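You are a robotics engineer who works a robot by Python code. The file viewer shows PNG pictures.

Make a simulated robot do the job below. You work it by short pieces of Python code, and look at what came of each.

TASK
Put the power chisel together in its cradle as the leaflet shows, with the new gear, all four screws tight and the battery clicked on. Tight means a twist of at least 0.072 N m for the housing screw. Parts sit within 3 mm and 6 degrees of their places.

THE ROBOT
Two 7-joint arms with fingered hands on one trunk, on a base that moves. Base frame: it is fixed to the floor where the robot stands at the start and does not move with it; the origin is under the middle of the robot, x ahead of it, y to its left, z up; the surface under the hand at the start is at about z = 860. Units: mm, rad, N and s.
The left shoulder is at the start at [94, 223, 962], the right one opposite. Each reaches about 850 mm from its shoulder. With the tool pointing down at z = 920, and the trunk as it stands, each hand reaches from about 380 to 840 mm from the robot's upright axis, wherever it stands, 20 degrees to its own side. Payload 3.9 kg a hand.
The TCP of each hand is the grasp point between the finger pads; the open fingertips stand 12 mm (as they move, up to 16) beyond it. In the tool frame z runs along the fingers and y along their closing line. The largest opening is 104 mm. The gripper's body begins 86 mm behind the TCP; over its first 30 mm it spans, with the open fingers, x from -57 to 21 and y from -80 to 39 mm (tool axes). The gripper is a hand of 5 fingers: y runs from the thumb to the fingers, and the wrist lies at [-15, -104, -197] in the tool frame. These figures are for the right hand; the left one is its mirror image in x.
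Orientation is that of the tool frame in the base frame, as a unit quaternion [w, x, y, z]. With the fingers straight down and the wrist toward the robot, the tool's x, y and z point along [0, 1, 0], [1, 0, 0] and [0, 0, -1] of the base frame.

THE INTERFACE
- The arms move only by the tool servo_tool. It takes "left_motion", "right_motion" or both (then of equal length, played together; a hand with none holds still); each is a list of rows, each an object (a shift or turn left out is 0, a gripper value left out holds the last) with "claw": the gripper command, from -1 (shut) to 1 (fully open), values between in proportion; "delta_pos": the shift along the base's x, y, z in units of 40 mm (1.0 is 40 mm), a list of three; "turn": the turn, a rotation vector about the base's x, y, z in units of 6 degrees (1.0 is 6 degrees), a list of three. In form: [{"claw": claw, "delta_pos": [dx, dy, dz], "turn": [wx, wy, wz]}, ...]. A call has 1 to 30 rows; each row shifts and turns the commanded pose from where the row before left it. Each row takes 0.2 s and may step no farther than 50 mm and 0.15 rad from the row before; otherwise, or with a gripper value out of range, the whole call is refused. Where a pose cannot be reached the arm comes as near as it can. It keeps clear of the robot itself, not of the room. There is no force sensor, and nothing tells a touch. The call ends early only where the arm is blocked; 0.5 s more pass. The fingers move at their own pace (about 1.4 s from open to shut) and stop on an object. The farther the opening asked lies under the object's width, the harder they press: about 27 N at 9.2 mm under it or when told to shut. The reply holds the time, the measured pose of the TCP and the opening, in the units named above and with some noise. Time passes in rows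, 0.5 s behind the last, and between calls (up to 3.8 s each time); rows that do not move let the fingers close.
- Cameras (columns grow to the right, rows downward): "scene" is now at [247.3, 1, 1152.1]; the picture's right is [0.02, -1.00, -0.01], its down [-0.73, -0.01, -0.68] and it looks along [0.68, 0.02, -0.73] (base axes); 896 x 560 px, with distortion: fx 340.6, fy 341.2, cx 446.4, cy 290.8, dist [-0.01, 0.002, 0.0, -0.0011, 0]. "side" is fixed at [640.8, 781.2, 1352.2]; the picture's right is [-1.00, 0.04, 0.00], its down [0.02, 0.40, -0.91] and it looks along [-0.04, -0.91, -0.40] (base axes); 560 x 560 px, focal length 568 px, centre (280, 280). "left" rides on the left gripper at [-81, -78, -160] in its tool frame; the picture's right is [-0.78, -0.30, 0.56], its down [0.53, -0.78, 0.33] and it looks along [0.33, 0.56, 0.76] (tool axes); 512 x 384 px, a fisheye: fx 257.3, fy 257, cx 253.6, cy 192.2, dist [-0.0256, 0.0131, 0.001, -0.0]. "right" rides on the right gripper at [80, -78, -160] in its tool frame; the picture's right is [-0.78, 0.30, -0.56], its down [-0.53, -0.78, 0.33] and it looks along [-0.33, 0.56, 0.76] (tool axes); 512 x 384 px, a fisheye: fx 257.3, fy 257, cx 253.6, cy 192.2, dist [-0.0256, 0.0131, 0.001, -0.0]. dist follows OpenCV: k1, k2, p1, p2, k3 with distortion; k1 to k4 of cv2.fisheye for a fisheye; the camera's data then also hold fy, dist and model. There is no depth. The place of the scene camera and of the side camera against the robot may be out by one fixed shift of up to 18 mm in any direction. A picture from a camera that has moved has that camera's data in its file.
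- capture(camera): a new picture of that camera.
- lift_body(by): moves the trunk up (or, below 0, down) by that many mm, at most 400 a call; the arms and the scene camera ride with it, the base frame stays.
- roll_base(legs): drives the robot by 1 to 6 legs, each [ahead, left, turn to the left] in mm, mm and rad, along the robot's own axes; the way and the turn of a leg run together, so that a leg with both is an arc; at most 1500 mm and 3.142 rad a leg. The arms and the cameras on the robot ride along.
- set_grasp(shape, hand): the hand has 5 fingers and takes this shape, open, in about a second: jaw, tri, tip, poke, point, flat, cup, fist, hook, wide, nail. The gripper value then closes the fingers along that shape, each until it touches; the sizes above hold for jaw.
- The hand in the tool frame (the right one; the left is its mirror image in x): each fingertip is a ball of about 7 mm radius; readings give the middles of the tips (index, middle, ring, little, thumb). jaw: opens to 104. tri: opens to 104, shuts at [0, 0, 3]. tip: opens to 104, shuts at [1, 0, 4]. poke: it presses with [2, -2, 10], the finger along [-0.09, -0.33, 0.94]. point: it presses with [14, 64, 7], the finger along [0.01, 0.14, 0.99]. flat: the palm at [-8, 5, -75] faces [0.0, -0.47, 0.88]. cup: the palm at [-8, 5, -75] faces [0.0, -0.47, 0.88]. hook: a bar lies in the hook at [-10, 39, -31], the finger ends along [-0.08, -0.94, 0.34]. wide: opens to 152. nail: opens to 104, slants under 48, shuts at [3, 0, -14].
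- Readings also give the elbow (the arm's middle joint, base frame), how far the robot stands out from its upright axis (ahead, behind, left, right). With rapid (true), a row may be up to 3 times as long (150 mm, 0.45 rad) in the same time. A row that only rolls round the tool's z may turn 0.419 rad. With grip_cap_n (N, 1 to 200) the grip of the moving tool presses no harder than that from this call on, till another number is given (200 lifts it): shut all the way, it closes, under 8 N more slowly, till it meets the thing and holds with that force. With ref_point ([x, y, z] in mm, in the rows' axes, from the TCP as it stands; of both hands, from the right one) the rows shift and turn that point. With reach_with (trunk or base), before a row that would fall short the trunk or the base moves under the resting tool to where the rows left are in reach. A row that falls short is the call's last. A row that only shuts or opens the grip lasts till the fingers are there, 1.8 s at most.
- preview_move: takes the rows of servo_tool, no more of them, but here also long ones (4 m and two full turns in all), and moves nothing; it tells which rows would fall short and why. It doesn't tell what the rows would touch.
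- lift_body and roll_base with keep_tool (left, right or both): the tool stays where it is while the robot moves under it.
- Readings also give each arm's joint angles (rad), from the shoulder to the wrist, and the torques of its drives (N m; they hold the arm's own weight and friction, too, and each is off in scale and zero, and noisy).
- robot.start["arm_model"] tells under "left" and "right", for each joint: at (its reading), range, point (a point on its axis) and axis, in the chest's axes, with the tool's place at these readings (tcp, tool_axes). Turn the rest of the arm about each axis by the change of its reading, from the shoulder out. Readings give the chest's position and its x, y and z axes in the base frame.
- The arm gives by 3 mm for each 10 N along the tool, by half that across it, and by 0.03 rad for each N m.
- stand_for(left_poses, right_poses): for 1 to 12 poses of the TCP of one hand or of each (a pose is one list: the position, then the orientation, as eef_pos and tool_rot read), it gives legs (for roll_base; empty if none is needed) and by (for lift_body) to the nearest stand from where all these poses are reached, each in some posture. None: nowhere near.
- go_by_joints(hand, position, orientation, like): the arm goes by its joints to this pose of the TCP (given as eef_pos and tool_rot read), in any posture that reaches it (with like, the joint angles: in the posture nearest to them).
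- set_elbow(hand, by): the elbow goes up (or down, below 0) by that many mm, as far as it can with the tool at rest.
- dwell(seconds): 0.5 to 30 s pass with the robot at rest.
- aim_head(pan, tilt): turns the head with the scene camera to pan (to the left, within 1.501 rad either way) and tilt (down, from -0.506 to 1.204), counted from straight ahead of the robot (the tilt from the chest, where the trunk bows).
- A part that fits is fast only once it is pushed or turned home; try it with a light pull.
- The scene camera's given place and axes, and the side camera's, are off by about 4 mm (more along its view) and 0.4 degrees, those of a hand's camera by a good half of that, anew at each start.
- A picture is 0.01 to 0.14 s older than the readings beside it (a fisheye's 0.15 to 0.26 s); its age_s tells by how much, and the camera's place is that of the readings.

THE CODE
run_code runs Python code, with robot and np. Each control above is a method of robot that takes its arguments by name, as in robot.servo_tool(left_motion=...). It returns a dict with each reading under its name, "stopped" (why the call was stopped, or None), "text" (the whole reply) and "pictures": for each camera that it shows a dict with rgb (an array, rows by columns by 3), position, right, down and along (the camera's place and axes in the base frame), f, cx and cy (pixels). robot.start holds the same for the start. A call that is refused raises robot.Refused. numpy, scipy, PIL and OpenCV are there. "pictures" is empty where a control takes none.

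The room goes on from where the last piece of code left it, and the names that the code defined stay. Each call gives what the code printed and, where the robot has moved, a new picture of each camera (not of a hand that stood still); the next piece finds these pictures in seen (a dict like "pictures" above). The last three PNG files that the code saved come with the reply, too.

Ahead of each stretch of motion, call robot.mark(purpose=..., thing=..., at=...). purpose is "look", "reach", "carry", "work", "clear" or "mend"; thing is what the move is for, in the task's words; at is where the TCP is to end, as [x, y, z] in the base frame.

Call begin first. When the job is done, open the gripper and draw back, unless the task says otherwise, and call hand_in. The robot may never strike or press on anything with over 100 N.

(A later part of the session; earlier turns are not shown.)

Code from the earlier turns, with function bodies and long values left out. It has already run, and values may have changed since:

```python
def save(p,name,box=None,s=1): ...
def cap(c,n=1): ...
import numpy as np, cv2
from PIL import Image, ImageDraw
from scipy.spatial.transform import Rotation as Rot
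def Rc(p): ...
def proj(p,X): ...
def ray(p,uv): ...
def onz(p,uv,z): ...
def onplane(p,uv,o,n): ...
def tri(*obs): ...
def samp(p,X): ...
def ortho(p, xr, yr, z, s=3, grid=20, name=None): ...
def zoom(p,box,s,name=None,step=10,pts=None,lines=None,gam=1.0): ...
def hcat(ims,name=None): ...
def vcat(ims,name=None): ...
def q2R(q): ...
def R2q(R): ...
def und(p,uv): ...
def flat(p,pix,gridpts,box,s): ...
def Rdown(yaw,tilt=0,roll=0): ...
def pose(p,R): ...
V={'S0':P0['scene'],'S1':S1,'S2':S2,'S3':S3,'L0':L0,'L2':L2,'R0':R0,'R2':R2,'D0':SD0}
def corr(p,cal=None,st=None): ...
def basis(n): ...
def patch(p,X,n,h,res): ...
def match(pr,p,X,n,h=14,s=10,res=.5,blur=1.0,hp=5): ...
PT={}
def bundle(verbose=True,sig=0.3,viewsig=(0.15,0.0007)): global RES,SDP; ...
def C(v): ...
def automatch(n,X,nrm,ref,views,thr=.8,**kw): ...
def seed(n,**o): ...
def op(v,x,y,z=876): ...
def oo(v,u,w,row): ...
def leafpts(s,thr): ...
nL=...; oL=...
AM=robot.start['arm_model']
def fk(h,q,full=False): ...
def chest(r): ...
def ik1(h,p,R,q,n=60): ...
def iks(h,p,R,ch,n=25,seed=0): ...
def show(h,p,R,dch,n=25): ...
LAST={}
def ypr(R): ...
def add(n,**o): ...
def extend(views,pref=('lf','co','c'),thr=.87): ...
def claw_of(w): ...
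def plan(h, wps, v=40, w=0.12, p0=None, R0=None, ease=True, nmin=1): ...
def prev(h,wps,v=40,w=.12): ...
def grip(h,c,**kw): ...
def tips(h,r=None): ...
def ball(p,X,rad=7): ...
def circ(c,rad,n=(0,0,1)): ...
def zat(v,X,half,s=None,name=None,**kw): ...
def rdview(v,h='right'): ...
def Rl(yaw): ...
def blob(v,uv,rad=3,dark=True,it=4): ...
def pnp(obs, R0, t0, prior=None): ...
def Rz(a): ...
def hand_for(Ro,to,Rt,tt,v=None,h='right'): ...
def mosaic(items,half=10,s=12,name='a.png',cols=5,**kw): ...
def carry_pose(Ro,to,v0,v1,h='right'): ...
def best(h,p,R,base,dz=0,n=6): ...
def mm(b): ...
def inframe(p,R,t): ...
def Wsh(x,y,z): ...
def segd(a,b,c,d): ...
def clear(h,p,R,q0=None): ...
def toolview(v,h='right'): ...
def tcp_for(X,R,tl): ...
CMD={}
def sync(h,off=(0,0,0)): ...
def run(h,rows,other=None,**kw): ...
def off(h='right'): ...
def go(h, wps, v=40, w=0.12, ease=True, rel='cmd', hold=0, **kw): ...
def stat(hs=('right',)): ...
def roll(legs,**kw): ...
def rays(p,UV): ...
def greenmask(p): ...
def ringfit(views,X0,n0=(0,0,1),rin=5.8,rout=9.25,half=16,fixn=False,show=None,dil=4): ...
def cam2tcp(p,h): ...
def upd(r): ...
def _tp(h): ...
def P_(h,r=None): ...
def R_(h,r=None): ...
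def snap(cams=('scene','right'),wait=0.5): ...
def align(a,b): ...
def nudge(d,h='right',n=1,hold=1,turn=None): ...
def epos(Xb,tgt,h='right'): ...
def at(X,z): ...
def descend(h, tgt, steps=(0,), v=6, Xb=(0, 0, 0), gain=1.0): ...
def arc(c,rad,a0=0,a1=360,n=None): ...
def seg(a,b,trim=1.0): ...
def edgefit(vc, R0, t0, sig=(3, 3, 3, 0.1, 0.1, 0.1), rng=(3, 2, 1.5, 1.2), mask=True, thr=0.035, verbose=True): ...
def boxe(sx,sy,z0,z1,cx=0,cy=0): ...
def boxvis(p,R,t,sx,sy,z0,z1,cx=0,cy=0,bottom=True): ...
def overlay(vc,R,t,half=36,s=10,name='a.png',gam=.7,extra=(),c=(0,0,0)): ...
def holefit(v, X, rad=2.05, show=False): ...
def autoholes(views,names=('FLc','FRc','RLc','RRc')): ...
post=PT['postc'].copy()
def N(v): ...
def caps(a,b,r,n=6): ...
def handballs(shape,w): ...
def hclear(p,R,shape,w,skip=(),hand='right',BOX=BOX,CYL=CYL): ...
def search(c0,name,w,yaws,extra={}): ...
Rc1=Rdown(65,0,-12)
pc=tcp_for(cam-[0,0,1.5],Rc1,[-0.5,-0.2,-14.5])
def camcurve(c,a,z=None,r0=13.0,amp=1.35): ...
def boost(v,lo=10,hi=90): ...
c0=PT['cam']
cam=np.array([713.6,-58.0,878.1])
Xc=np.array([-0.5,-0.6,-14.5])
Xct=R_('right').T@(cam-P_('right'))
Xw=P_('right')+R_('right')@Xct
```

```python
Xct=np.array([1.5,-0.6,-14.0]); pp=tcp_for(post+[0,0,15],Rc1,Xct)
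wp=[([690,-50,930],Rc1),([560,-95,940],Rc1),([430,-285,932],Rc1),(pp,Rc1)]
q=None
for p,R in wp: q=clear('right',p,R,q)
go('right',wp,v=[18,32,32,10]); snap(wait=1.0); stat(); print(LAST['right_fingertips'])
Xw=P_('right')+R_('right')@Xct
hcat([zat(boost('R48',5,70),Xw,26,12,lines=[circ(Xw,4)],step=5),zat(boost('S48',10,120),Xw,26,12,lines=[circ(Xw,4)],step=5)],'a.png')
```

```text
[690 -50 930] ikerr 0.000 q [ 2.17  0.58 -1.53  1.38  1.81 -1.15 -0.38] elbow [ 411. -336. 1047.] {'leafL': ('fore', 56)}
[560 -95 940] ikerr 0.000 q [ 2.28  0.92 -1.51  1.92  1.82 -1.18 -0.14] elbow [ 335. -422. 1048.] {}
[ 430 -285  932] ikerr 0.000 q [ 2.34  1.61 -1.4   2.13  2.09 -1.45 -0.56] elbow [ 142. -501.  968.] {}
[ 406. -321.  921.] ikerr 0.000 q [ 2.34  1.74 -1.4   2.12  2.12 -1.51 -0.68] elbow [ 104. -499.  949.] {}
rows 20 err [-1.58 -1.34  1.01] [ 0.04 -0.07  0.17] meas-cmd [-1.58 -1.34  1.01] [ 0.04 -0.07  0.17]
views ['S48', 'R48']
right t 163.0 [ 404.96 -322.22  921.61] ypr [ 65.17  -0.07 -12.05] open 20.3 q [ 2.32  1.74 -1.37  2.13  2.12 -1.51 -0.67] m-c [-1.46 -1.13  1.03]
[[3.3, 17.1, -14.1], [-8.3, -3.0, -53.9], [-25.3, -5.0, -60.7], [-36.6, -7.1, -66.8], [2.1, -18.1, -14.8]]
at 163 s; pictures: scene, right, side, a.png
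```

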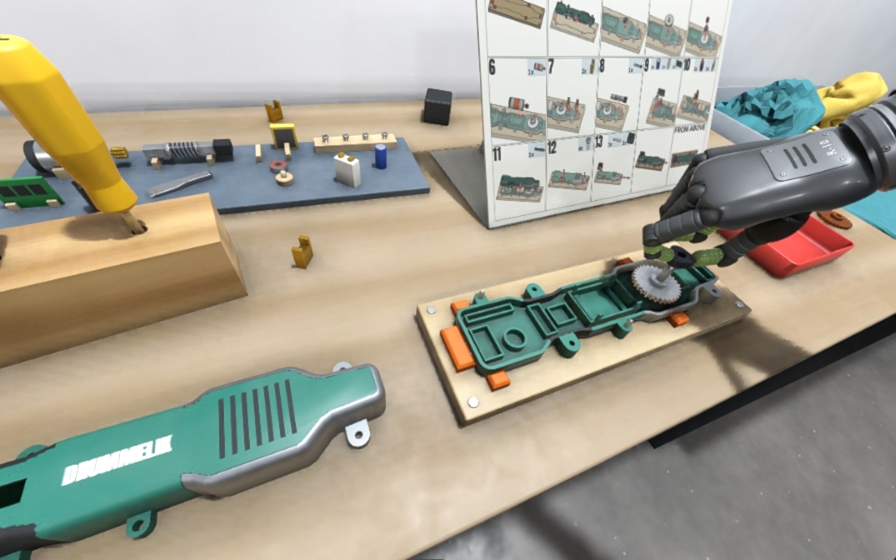

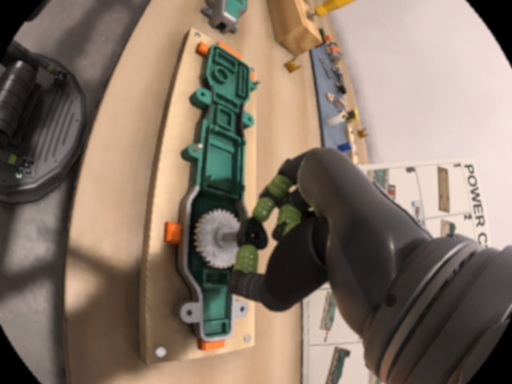

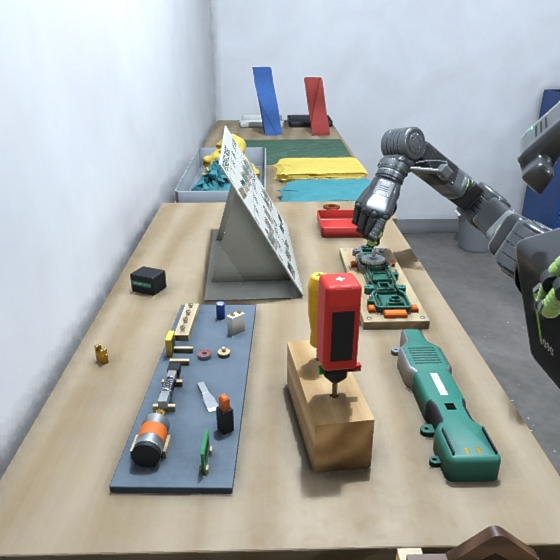

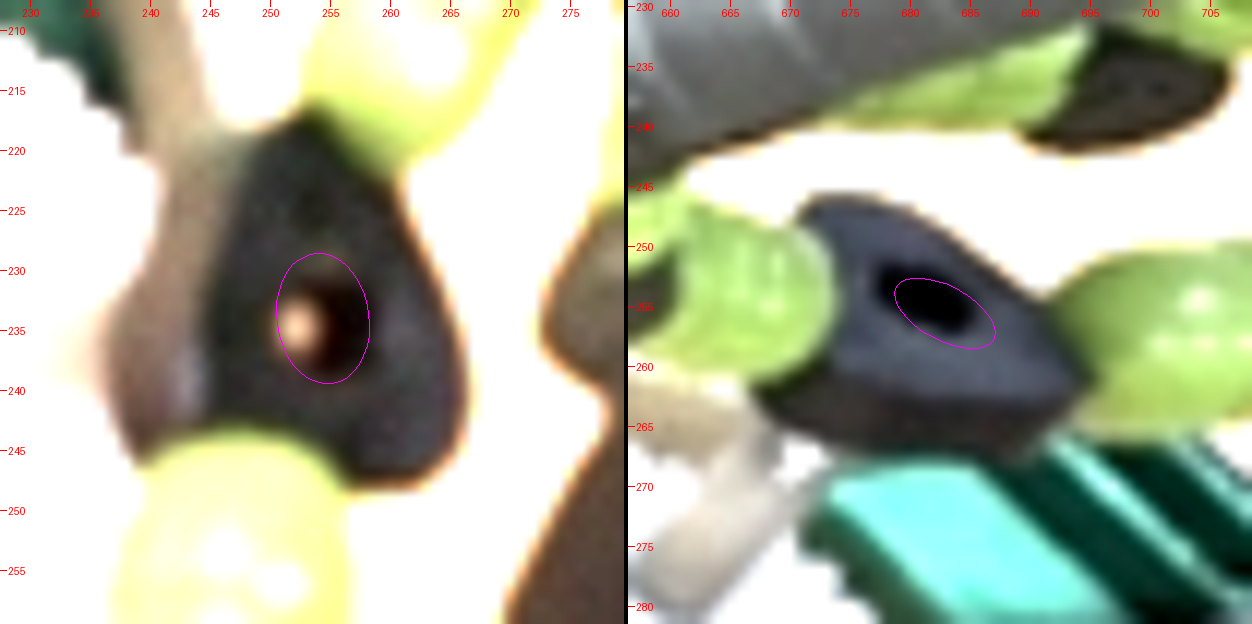

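```python
autoholes(['S48','R48']); 
Xw,e=tri((N('R48'),(254.6,235.0)),(C('S48'),(681.5,254.3))); print(Xw,e)
def silh(curve,zs,p,R,t):
    # the part of a prism's lower outline that faces the camera
    c=R.T@(p['position']-t); tg=np.gradient(curve,axis=0); n=np.stack([tg[:,1],-tg[:,0]],1); ok=((c[:2]-curve[:,:2])*n).sum(1)>0.25*np.linalg.norm(c[:2])*np.linalg.norm(n,axis=1)
    k=curve.copy(); k[:,2]=zs; idx=np.where(ok)[0]; parts=np.split(idx,np.where(np.diff(idx)>1)[0]+1); return [k[i] for i in parts if len(i)>2]
cc=camcurve((0,0,0),0)
for a0 in (80,95,110):
    R0=Rz(a0); vc=[(p,[cc,arc((0,0,0),4)]+silh(cc,-8,p,R0,Xw)) for p in (N('R48'),C('S48'))]
    Rk_,tk=edgefit(vc,R0,Xw,sig=(.7,.7,.7,.15,.15,.3),rng=(3,3,2,1.5,1.2)); print(tk,Rot.from_matrix(Rk_).as_euler('ZYX',degrees=True),Rk_[:,2])
    if a0==95: overlay(vc,Rk_,tk,half=24,s=13,gam=.5); keep=(Rk_,tk)
```

```text
S48 [('FLc', [0.1, 0.0]), ('RLc', [0.1, -0.0]), ('RRc', [0.1, -0.1])]
R48 [('FLc', [-0.5, 0.9]), ('FRc', [-0.5, 0.8]), ('RLc', [-0.6, -0.1]), ('RRc', [-0.5, 0.0])]
[ 402.4 -321.5  934.2] [[0.7, 0.1], [-0.0, 0.6]]
edgefit n 148 med 0.5 d [1.25 0.36 1.13] [ 5.8  -0.64 12.04] sd [0.14 0.16 0.15] [0.53 0.85 1.77]
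[ 402.27 -320.21  935.33] [91.99 -1.24  5.7 ] [ 0.1  -0.02  0.99]
edgefit n 150 med 0.54 d [1.26 0.02 1.06] [ 5.77 -0.98 -1.97] sd [0.14 0.16 0.15] [0.58 0.84 1.71]
[ 402.27 -320.25  935.26] [92.98 -0.88  5.79] [ 0.1  -0.01  0.99]
edgefit n 144 med 0.6 d [ 1.06 -0.33  0.9 ] [  5.5   -1.47 -15.7 ] sd [0.16 0.17 0.16] [0.67 0.83 1.87]
[ 402.35 -320.39  935.1 ] [94.25 -0.71  5.64] [ 0.1 -0.   1. ]
at 163 s; pictures: a.png
```

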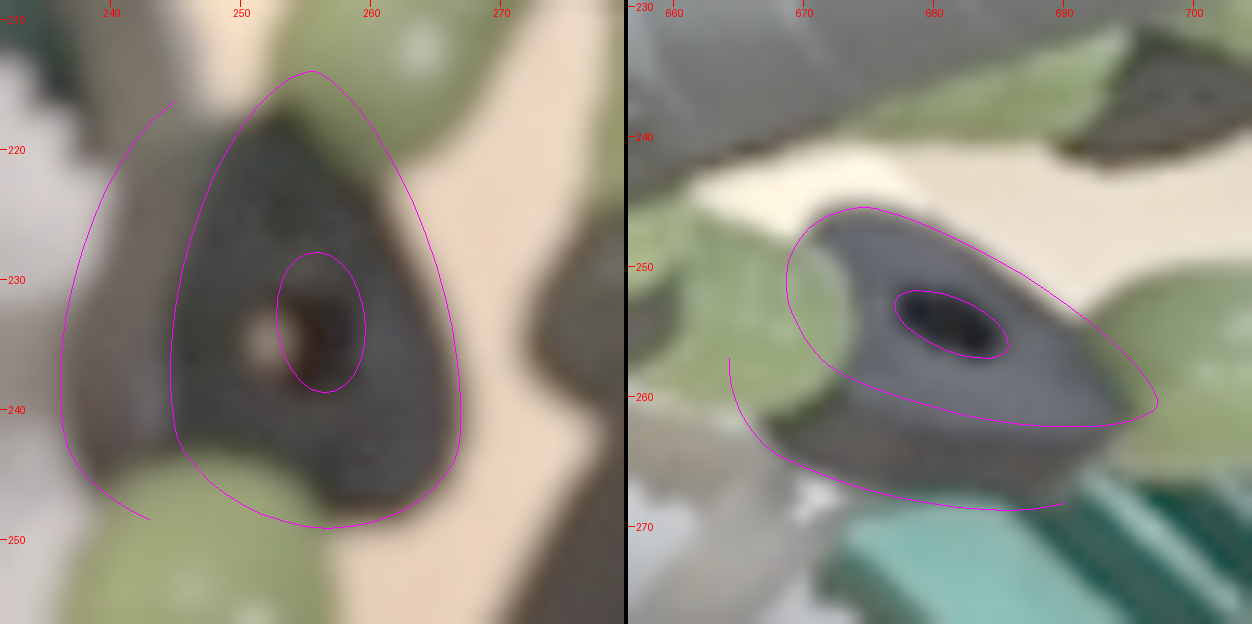

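```python
def leaf(v,yr,sr,s=10):
    ey=np.cross(nL,[0,0,1.]); ey/=np.linalg.norm(ey); ey*=np.sign(ey[1]); eu=np.cross(ey,nL); eu*=np.sign(eu[2])
    a=np.arange(yr[0],yr[1],-1/s); b=np.arange(sr[0],sr[1],-1/s); A,B=np.meshgrid(a-oL[1],b)
    return Image.fromarray(samp(C(v),oL+A[...,None]*ey+B[...,None]*eu))
P=np.array([PT[n] for n in SDP if n.startswith('lf') and SDP[n][0]<2]); nL=np.linalg.svd(P-P.mean(0))[2][2]; nL*=np.sign(nL[2]); oL=P.mean(0); print(oL,nL)
hcat([leaf(v,(-530,-618),(132,40),7) for v in ('S10','S11')],'a.png')
hcat([leaf(v,(-585,-612),(130,105),20).point(lambda v:255*(v/255)**.6) for v in ('S10','S11','L10')],'b.png')
```

```text
[ 638.01 -413.81  995.12] [-0.87 -0.02  0.5 ]
at 163 s; pictures: a.png, b.png
```

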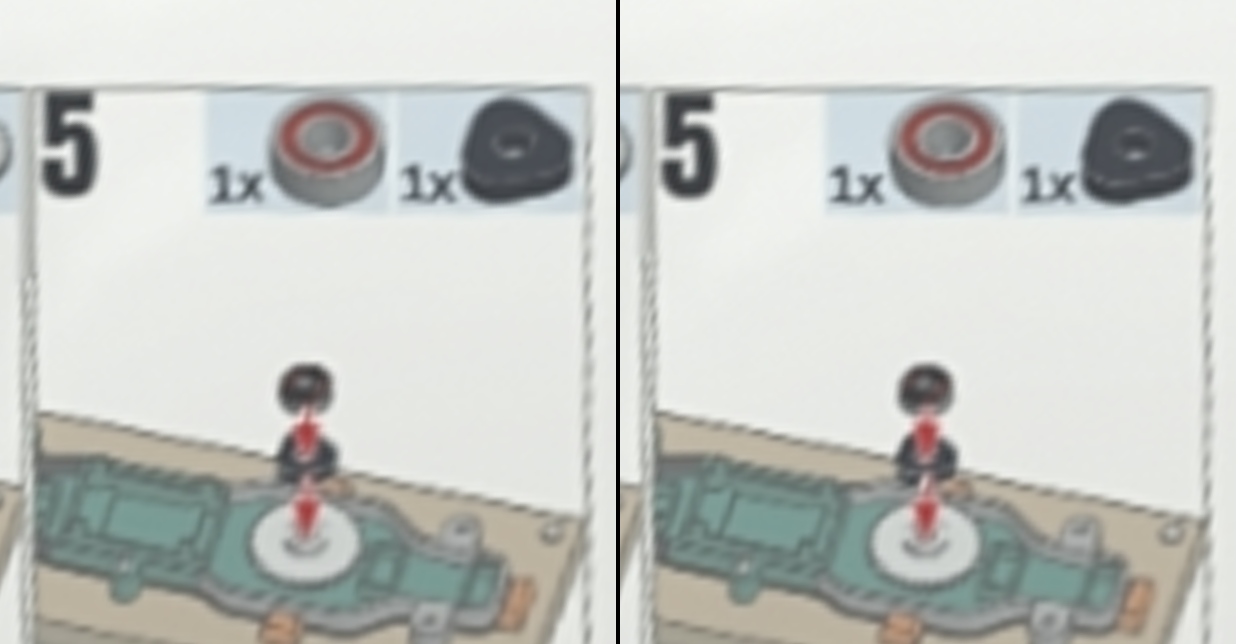

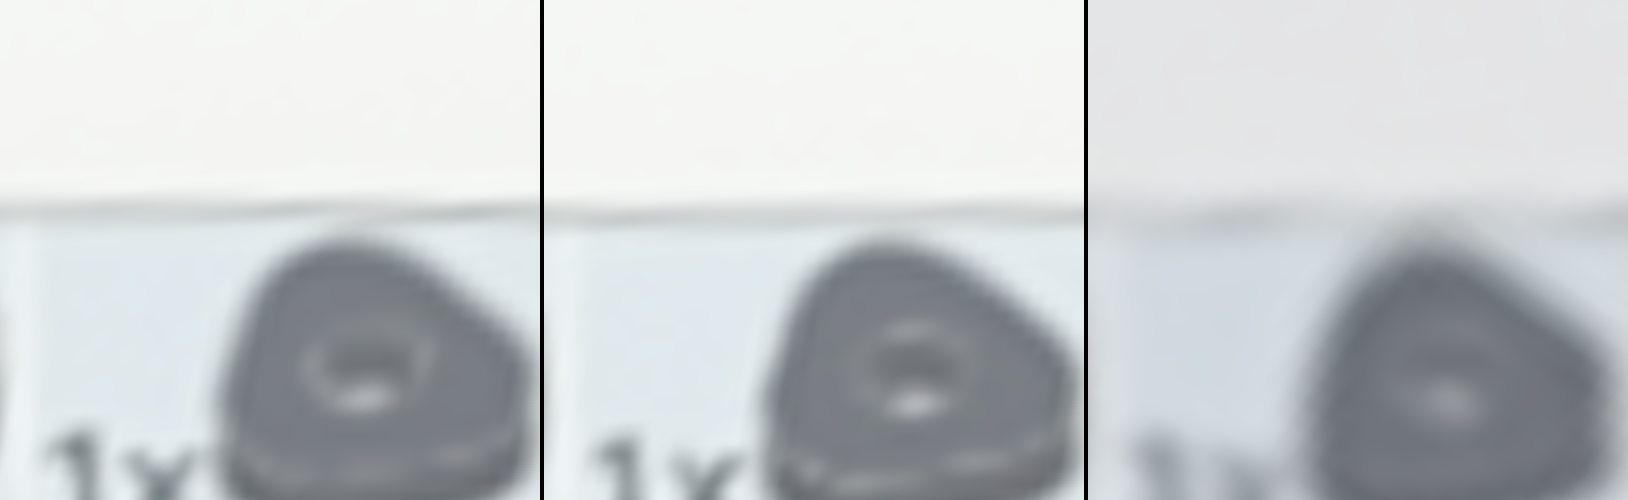

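```python
import inspect
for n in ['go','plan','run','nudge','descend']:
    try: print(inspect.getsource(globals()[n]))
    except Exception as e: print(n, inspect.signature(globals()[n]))
import os; print(os.getcwd(), os.listdir('.'))
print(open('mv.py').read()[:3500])
stat()
```

```text
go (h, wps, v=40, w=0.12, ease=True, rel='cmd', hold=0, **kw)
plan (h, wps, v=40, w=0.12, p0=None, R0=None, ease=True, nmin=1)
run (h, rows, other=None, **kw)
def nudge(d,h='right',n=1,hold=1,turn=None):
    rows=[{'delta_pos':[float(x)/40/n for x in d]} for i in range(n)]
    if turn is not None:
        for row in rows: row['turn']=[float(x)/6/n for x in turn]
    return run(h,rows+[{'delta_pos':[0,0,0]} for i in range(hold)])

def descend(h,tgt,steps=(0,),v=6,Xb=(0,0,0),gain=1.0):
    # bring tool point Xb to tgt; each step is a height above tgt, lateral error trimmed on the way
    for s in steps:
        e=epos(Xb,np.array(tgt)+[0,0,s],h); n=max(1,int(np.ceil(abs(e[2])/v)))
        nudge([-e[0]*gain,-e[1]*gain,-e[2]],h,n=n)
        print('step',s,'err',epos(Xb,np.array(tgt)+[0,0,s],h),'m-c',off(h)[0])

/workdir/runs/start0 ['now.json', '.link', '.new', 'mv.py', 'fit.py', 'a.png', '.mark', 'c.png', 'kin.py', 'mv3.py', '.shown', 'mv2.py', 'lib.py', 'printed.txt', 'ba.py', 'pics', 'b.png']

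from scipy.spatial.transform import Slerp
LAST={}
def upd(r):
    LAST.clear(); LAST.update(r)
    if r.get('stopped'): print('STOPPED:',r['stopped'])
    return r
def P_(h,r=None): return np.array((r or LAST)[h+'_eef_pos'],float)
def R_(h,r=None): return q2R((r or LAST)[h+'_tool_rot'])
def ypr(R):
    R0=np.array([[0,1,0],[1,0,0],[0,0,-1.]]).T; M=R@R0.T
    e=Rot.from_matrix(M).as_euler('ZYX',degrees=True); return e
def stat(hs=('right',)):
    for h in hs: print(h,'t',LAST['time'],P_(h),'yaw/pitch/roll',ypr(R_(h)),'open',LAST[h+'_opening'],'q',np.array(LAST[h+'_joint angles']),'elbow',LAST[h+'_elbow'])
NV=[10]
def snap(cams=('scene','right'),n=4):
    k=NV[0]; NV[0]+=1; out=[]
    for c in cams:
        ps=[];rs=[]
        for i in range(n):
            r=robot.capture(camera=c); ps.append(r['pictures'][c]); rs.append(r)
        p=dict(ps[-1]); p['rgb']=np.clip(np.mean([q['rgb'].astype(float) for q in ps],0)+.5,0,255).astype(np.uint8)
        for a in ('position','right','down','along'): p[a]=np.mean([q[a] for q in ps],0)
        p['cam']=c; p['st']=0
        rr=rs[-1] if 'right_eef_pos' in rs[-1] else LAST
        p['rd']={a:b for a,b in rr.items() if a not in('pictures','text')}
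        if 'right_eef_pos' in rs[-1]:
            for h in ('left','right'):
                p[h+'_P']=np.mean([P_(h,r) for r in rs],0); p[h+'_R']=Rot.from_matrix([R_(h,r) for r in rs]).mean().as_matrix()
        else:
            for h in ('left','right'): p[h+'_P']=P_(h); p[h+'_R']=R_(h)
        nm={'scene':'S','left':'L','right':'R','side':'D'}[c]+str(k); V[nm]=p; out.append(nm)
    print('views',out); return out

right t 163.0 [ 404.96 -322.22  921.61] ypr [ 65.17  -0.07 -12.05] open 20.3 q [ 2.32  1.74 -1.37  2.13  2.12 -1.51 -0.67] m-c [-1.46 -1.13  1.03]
at 163 s; pictures: none, as the robot has not moved
```

```python
Image.fromarray(V['S48']['rgb']).resize((1792,1120),Image.LANCZOS).save('a.png')
Image.fromarray(V['R48']['rgb']).resize((1024,768),Image.LANCZOS).save('b.png')
print(sorted(V.keys()))
print(oL,nL)
```

```text
['D0', 'D18', 'D21', 'L0', 'L10', 'L14', 'L18', 'L19', 'L2', 'L20', 'R0', 'R10', 'R11', 'R12', 'R13', 'R14', 'R15', 'R16', 'R17', 'R19', 'R2', 'R20', 'R21', 'R22', 'R23', 'R24', 'R25', 'R26', 'R27', 'R28', 'R29', 'R30', 'R31', 'R32', 'R33', 'R34', 'R35', 'R36', 'R37', 'R38', 'R39', 'R40', 'R41', 'R42', 'R43', 'R44', 'R45', 'R46', 'R47', 'R48', 'S0', 'S1', 'S10', 'S11', 'S12', 'S13', 'S14', 'S15', 'S16', 'S17', 'S19', 'S2', 'S20', 'S21', 'S22', 'S23', 'S24', 'S25', 'S26', 'S27', 'S28', 'S29', 'S3', 'S30', 'S31', 'S32', 'S33', 'S34', 'S35', 'S36', 'S37', 'S38', 'S39', 'S40', 'S41', 'S42', 'S43', 'S44', 'S45', 'S46', 'S47', 'S48']
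[ 638.01 -413.81  995.12] [-0.87 -0.02  0.5 ]
at 163 s; pictures: a.png, b.png
```

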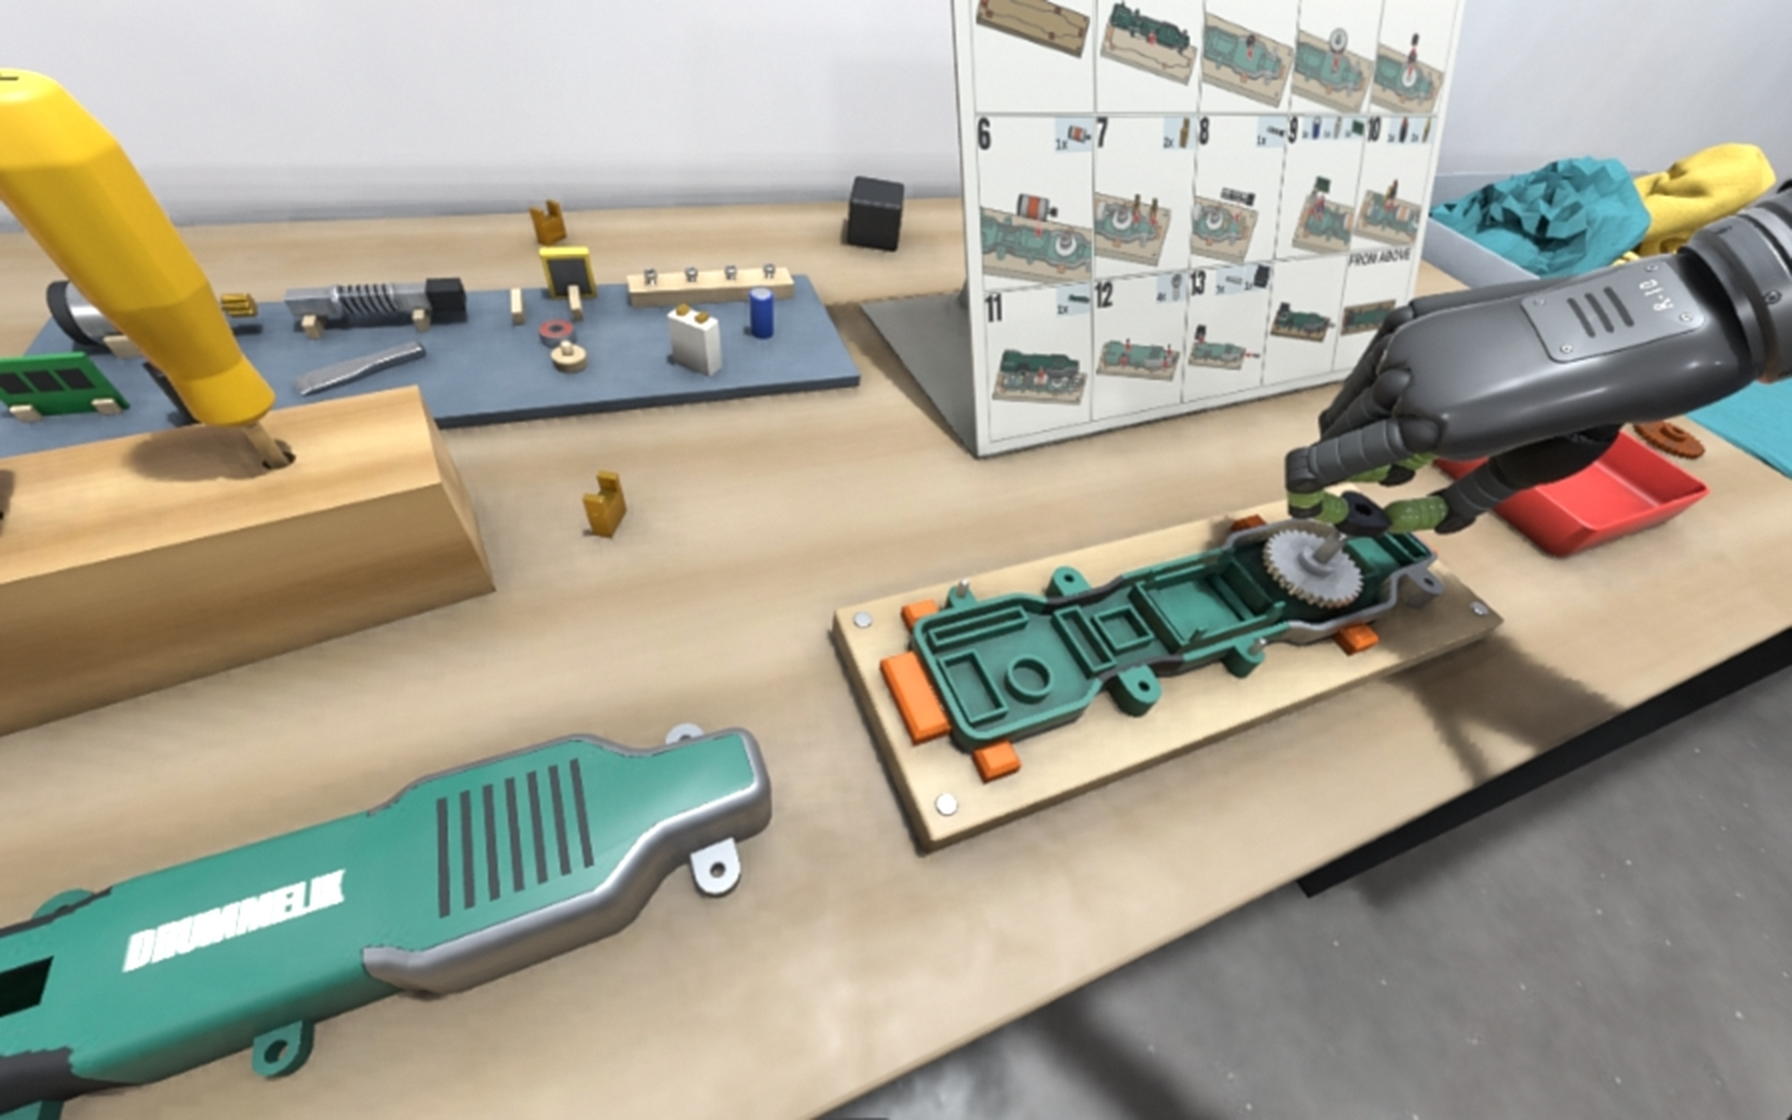

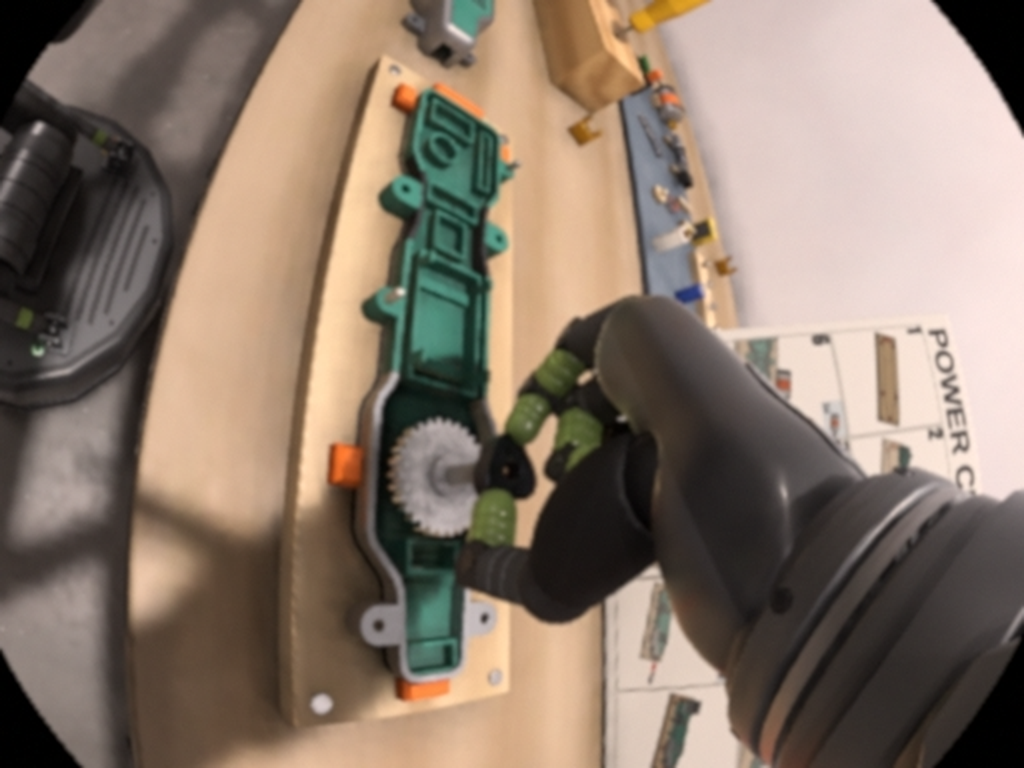

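```python
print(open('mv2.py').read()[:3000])
print([ (v, C(v)['position'].round()) for v in V if v[0]=='S'][:50])
for v in ['S30','S40','S48']:
    pass
im=[leaf(v,(-200,-630),(170,-170),3) for v in ['S30','S48']]
hcat(im,'a.png')
```

```text
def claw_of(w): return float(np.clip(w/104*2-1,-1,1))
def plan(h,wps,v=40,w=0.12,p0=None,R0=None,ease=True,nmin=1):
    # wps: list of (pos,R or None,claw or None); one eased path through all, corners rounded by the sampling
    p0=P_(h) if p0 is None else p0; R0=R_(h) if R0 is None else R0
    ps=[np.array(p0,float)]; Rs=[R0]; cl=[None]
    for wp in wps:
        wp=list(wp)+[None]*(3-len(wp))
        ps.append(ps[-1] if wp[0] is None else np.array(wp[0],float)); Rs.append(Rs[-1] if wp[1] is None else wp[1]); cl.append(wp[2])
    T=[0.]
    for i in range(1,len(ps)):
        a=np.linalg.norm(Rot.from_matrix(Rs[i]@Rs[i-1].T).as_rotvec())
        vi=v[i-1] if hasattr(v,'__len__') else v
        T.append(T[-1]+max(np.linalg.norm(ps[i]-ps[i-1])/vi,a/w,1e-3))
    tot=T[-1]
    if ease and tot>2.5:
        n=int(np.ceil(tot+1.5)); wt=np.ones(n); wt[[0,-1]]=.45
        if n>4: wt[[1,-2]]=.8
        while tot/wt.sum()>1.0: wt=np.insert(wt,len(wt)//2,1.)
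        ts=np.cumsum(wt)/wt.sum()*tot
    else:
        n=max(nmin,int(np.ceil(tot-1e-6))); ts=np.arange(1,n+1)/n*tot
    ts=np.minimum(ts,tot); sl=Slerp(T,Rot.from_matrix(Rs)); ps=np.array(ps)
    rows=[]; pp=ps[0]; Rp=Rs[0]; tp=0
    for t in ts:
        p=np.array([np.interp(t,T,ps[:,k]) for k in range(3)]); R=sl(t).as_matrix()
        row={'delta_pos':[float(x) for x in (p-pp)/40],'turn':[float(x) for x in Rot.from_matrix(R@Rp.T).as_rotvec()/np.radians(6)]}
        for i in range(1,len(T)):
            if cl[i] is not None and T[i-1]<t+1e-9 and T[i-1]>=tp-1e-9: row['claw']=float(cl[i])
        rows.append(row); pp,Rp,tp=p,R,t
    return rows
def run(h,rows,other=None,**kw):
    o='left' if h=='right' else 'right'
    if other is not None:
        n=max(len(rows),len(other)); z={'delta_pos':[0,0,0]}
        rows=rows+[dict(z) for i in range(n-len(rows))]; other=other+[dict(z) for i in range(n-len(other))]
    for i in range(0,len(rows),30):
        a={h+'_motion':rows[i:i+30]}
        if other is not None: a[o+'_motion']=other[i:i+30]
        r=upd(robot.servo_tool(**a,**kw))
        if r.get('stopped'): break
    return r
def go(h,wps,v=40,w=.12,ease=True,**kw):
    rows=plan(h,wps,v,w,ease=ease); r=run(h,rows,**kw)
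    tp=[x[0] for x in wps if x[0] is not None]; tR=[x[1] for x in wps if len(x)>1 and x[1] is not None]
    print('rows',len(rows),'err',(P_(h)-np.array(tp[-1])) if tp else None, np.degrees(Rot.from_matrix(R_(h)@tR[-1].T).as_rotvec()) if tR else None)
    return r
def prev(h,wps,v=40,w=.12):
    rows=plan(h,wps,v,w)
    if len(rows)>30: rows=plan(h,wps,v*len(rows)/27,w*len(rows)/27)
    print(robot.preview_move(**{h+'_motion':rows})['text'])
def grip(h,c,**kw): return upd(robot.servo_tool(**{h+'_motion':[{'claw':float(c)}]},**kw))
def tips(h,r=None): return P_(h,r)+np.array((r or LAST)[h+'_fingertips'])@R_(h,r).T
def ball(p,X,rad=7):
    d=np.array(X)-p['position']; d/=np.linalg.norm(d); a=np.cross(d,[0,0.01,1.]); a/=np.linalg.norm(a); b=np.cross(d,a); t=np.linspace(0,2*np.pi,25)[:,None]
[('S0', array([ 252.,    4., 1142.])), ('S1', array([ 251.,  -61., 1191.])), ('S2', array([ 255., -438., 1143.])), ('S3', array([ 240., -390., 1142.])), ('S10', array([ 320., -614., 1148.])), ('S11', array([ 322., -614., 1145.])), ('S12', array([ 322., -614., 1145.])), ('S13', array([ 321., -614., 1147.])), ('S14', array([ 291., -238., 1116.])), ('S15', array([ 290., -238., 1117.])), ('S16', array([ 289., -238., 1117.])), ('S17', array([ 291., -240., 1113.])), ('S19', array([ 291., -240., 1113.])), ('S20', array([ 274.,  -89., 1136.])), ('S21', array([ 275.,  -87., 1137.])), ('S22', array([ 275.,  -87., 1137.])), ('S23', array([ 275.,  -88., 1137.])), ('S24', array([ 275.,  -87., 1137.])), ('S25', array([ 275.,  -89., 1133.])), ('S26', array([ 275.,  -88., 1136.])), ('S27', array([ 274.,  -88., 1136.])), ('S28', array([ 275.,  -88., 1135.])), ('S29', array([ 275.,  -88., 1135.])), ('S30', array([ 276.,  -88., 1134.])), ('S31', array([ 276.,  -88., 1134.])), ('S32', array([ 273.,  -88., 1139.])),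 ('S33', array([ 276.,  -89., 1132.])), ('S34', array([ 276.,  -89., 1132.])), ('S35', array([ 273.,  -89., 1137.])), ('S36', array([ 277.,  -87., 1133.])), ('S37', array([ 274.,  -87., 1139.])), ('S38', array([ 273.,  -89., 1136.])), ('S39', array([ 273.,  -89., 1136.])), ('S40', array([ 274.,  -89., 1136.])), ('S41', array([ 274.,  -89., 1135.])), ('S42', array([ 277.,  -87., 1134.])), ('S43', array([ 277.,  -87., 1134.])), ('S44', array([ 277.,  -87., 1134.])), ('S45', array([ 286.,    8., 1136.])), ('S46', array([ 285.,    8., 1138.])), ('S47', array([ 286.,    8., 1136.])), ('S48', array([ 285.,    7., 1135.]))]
at 163 s; pictures: none, as the robot has not moved
```

```python
im=[leaf(v,(-200,-630),(170,-170),3) for v in ['S14']]
hcat(im,'a.png')
im=[leaf(v,(-520,-630),(150,40),9) for v in ['S14','S2']]
hcat(im,'b.png')
```

```text
at 163 s; pictures: a.png, b.png
```

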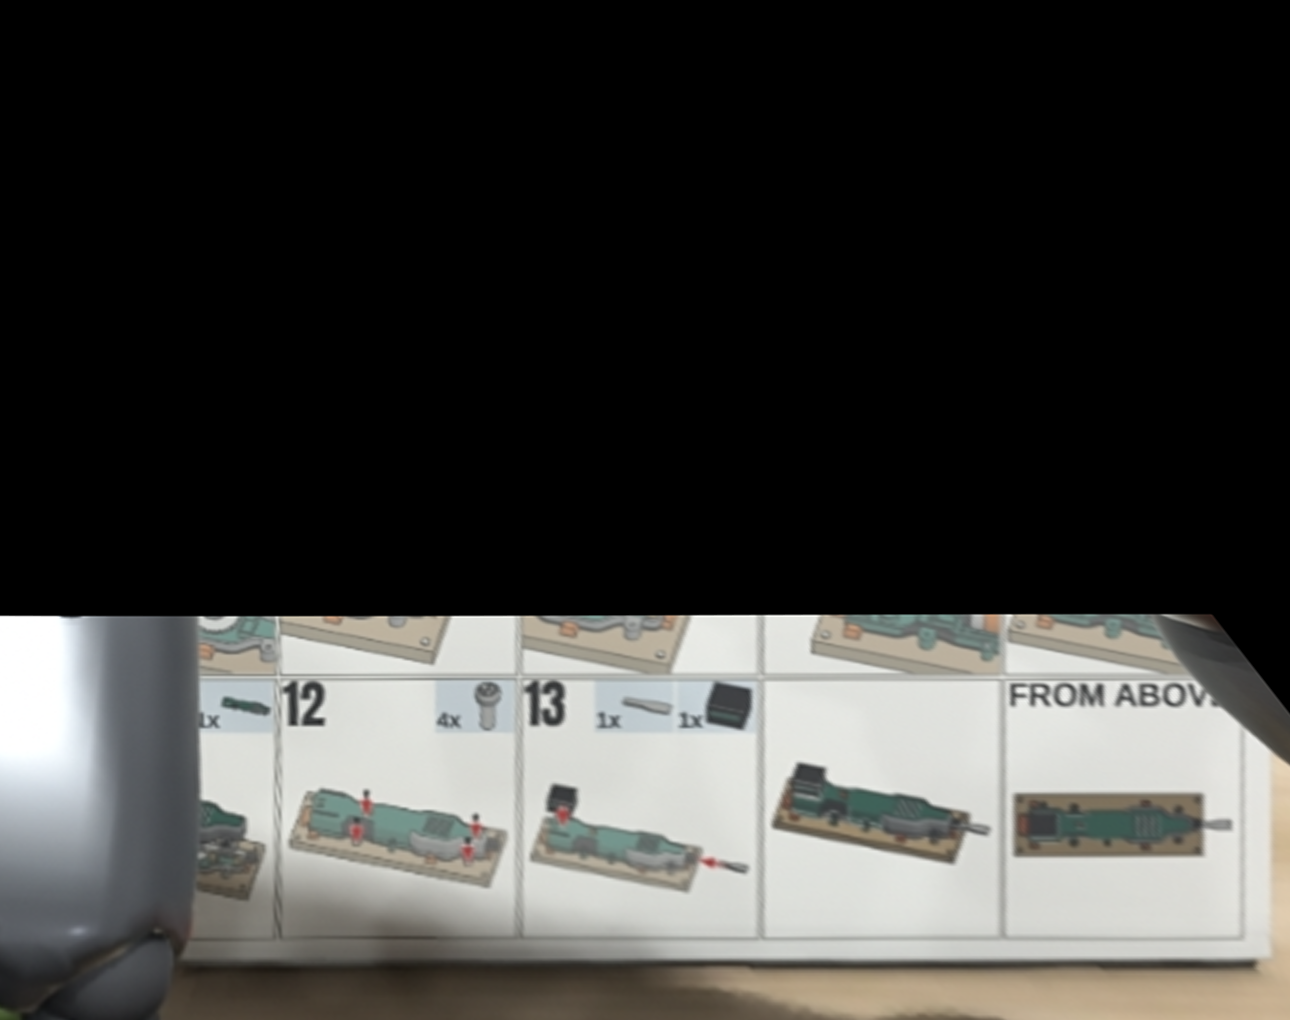

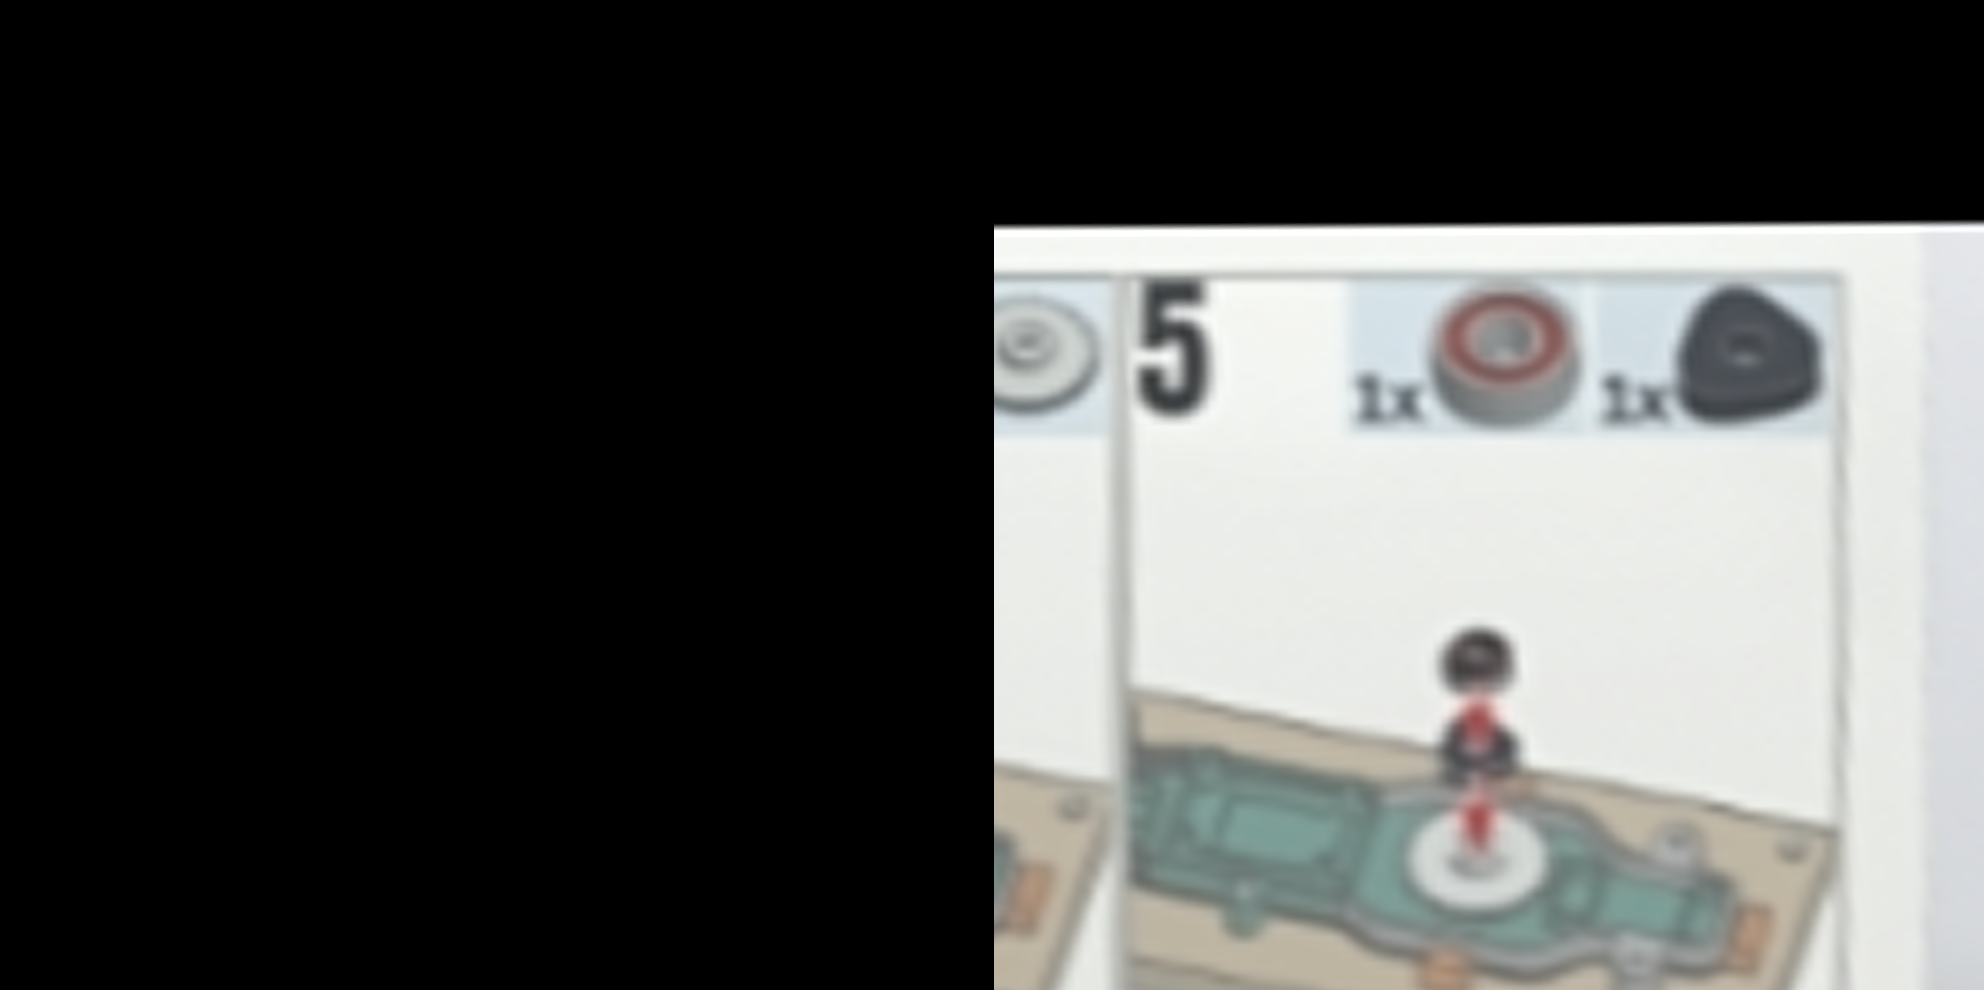

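```python
nc=np.array([.09,-.01,1]); Ro=align([0,0,1],nc)@Rz(93); to=np.array([402.3,-320.5,935.1])
camXb=V['R48']['right_R'].T@(to-V['R48']['right_P']); camRb=V['R48']['right_R'].T@Ro; print(camXb)
for a in (149,29):
    p,R=hand_for(Ro,to,Rz(a),at(post,932),v='R48'); print(a,p,ypr(R)); 
    q=clear('right',p,R); prev('right',[(p,R)])
print(np.array(AM['right']['range']).T)
```

```text
[  0.25   0.46 -13.85]
149 [ 405.89 -317.62  918.82] [121.24  -1.71 -16.96]
[ 406. -318.  919.] ikerr 0.000 q [ 2.29  1.55 -1.52  1.84  2.47 -1.82 -1.62] elbow [ 164. -501.  973.] {}
every row is in reach
right fingertips at the last pose, as now bent (base frame): [[393.0, -307.0, 931.0], [404.0, -325.0, 972.0], [416.0, -320.0, 983.0], [426.0, -317.0, 992.0], [412.0, -336.0, 931.0]]
29 [ 402.22 -324.07  918.82] [  1.24  -1.71 -16.96]
[ 402. -324.  919.] ikerr 0.000 q [ 2.24  1.63 -1.18  2.5   1.49 -1.76  0.66] elbow [ 136. -502.  968.] {}
every row is in reach
right fingertips at the last pose, as now bent (base frame): [[420.0, -316.0, 931.0], [399.0, -316.0, 972.0], [397.0, -330.0, 983.0], [395.0, -339.0, 992.0], [385.0, -317.0, 931.0]]
[[-1.15 -0.4  -2.57  0.03 -2.86 -2.01 -3.  ]
 [ 2.97  2.57  2.57  2.51  2.86  2.01  3.  ]]
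at 163 s; pictures: scene, side
```

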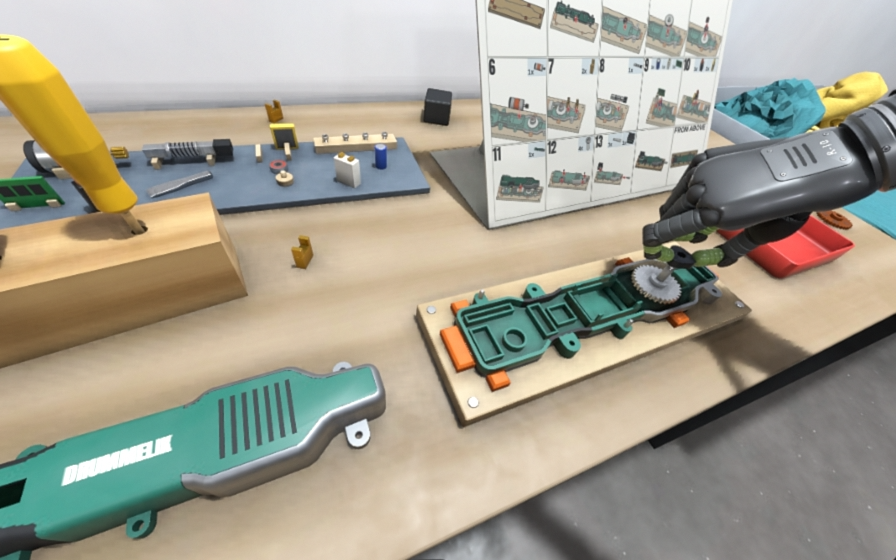

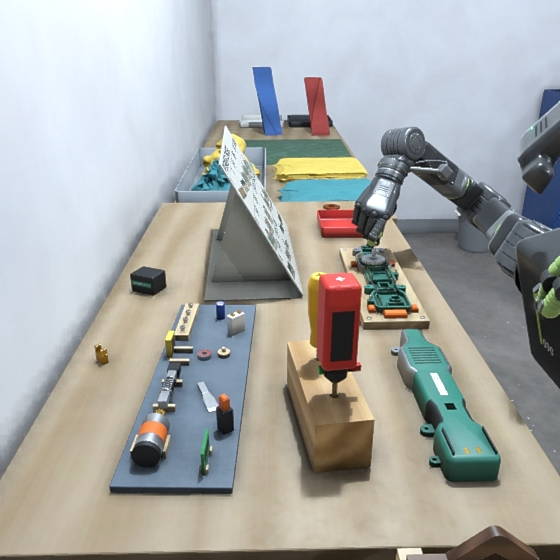

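```python
robot.mark(purpose='carry',thing='cam',at=[405.9,-317.6,909])
p,R=hand_for(Ro,to,Rz(149),at(post,932),v='R48')
go('right',[(p,R)],v=20,w=.13,rel='meas',hold=1); stat()
vs=snap(wait=.8)
X=P_('right')+R_('right')@camXb; Rr=R_('right')@camRb; print(X,Rr[:,2])
def camc(X,Rr): 
    return [circ(X,4,Rr[:,2]),circ(X,13,Rr[:,2])]
hcat([zat(C(vs[0]),X,22,20,lines=camc(X,Rr)+[circ(post,3)],gam=.6),zat(N(vs[1]),X,30,15,lines=camc(X,Rr)+[circ(post,3)],gam=.6)],'a.png')
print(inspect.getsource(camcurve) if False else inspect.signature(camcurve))
```

```text
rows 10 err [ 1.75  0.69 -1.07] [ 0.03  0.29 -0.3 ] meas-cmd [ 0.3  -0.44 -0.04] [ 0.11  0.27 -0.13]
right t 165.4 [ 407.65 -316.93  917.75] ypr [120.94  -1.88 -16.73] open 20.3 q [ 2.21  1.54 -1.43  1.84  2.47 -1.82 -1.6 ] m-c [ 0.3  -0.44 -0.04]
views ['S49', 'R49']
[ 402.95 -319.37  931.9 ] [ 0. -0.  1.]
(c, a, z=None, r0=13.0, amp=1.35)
at 166 s; pictures: scene, right, side, a.png
```

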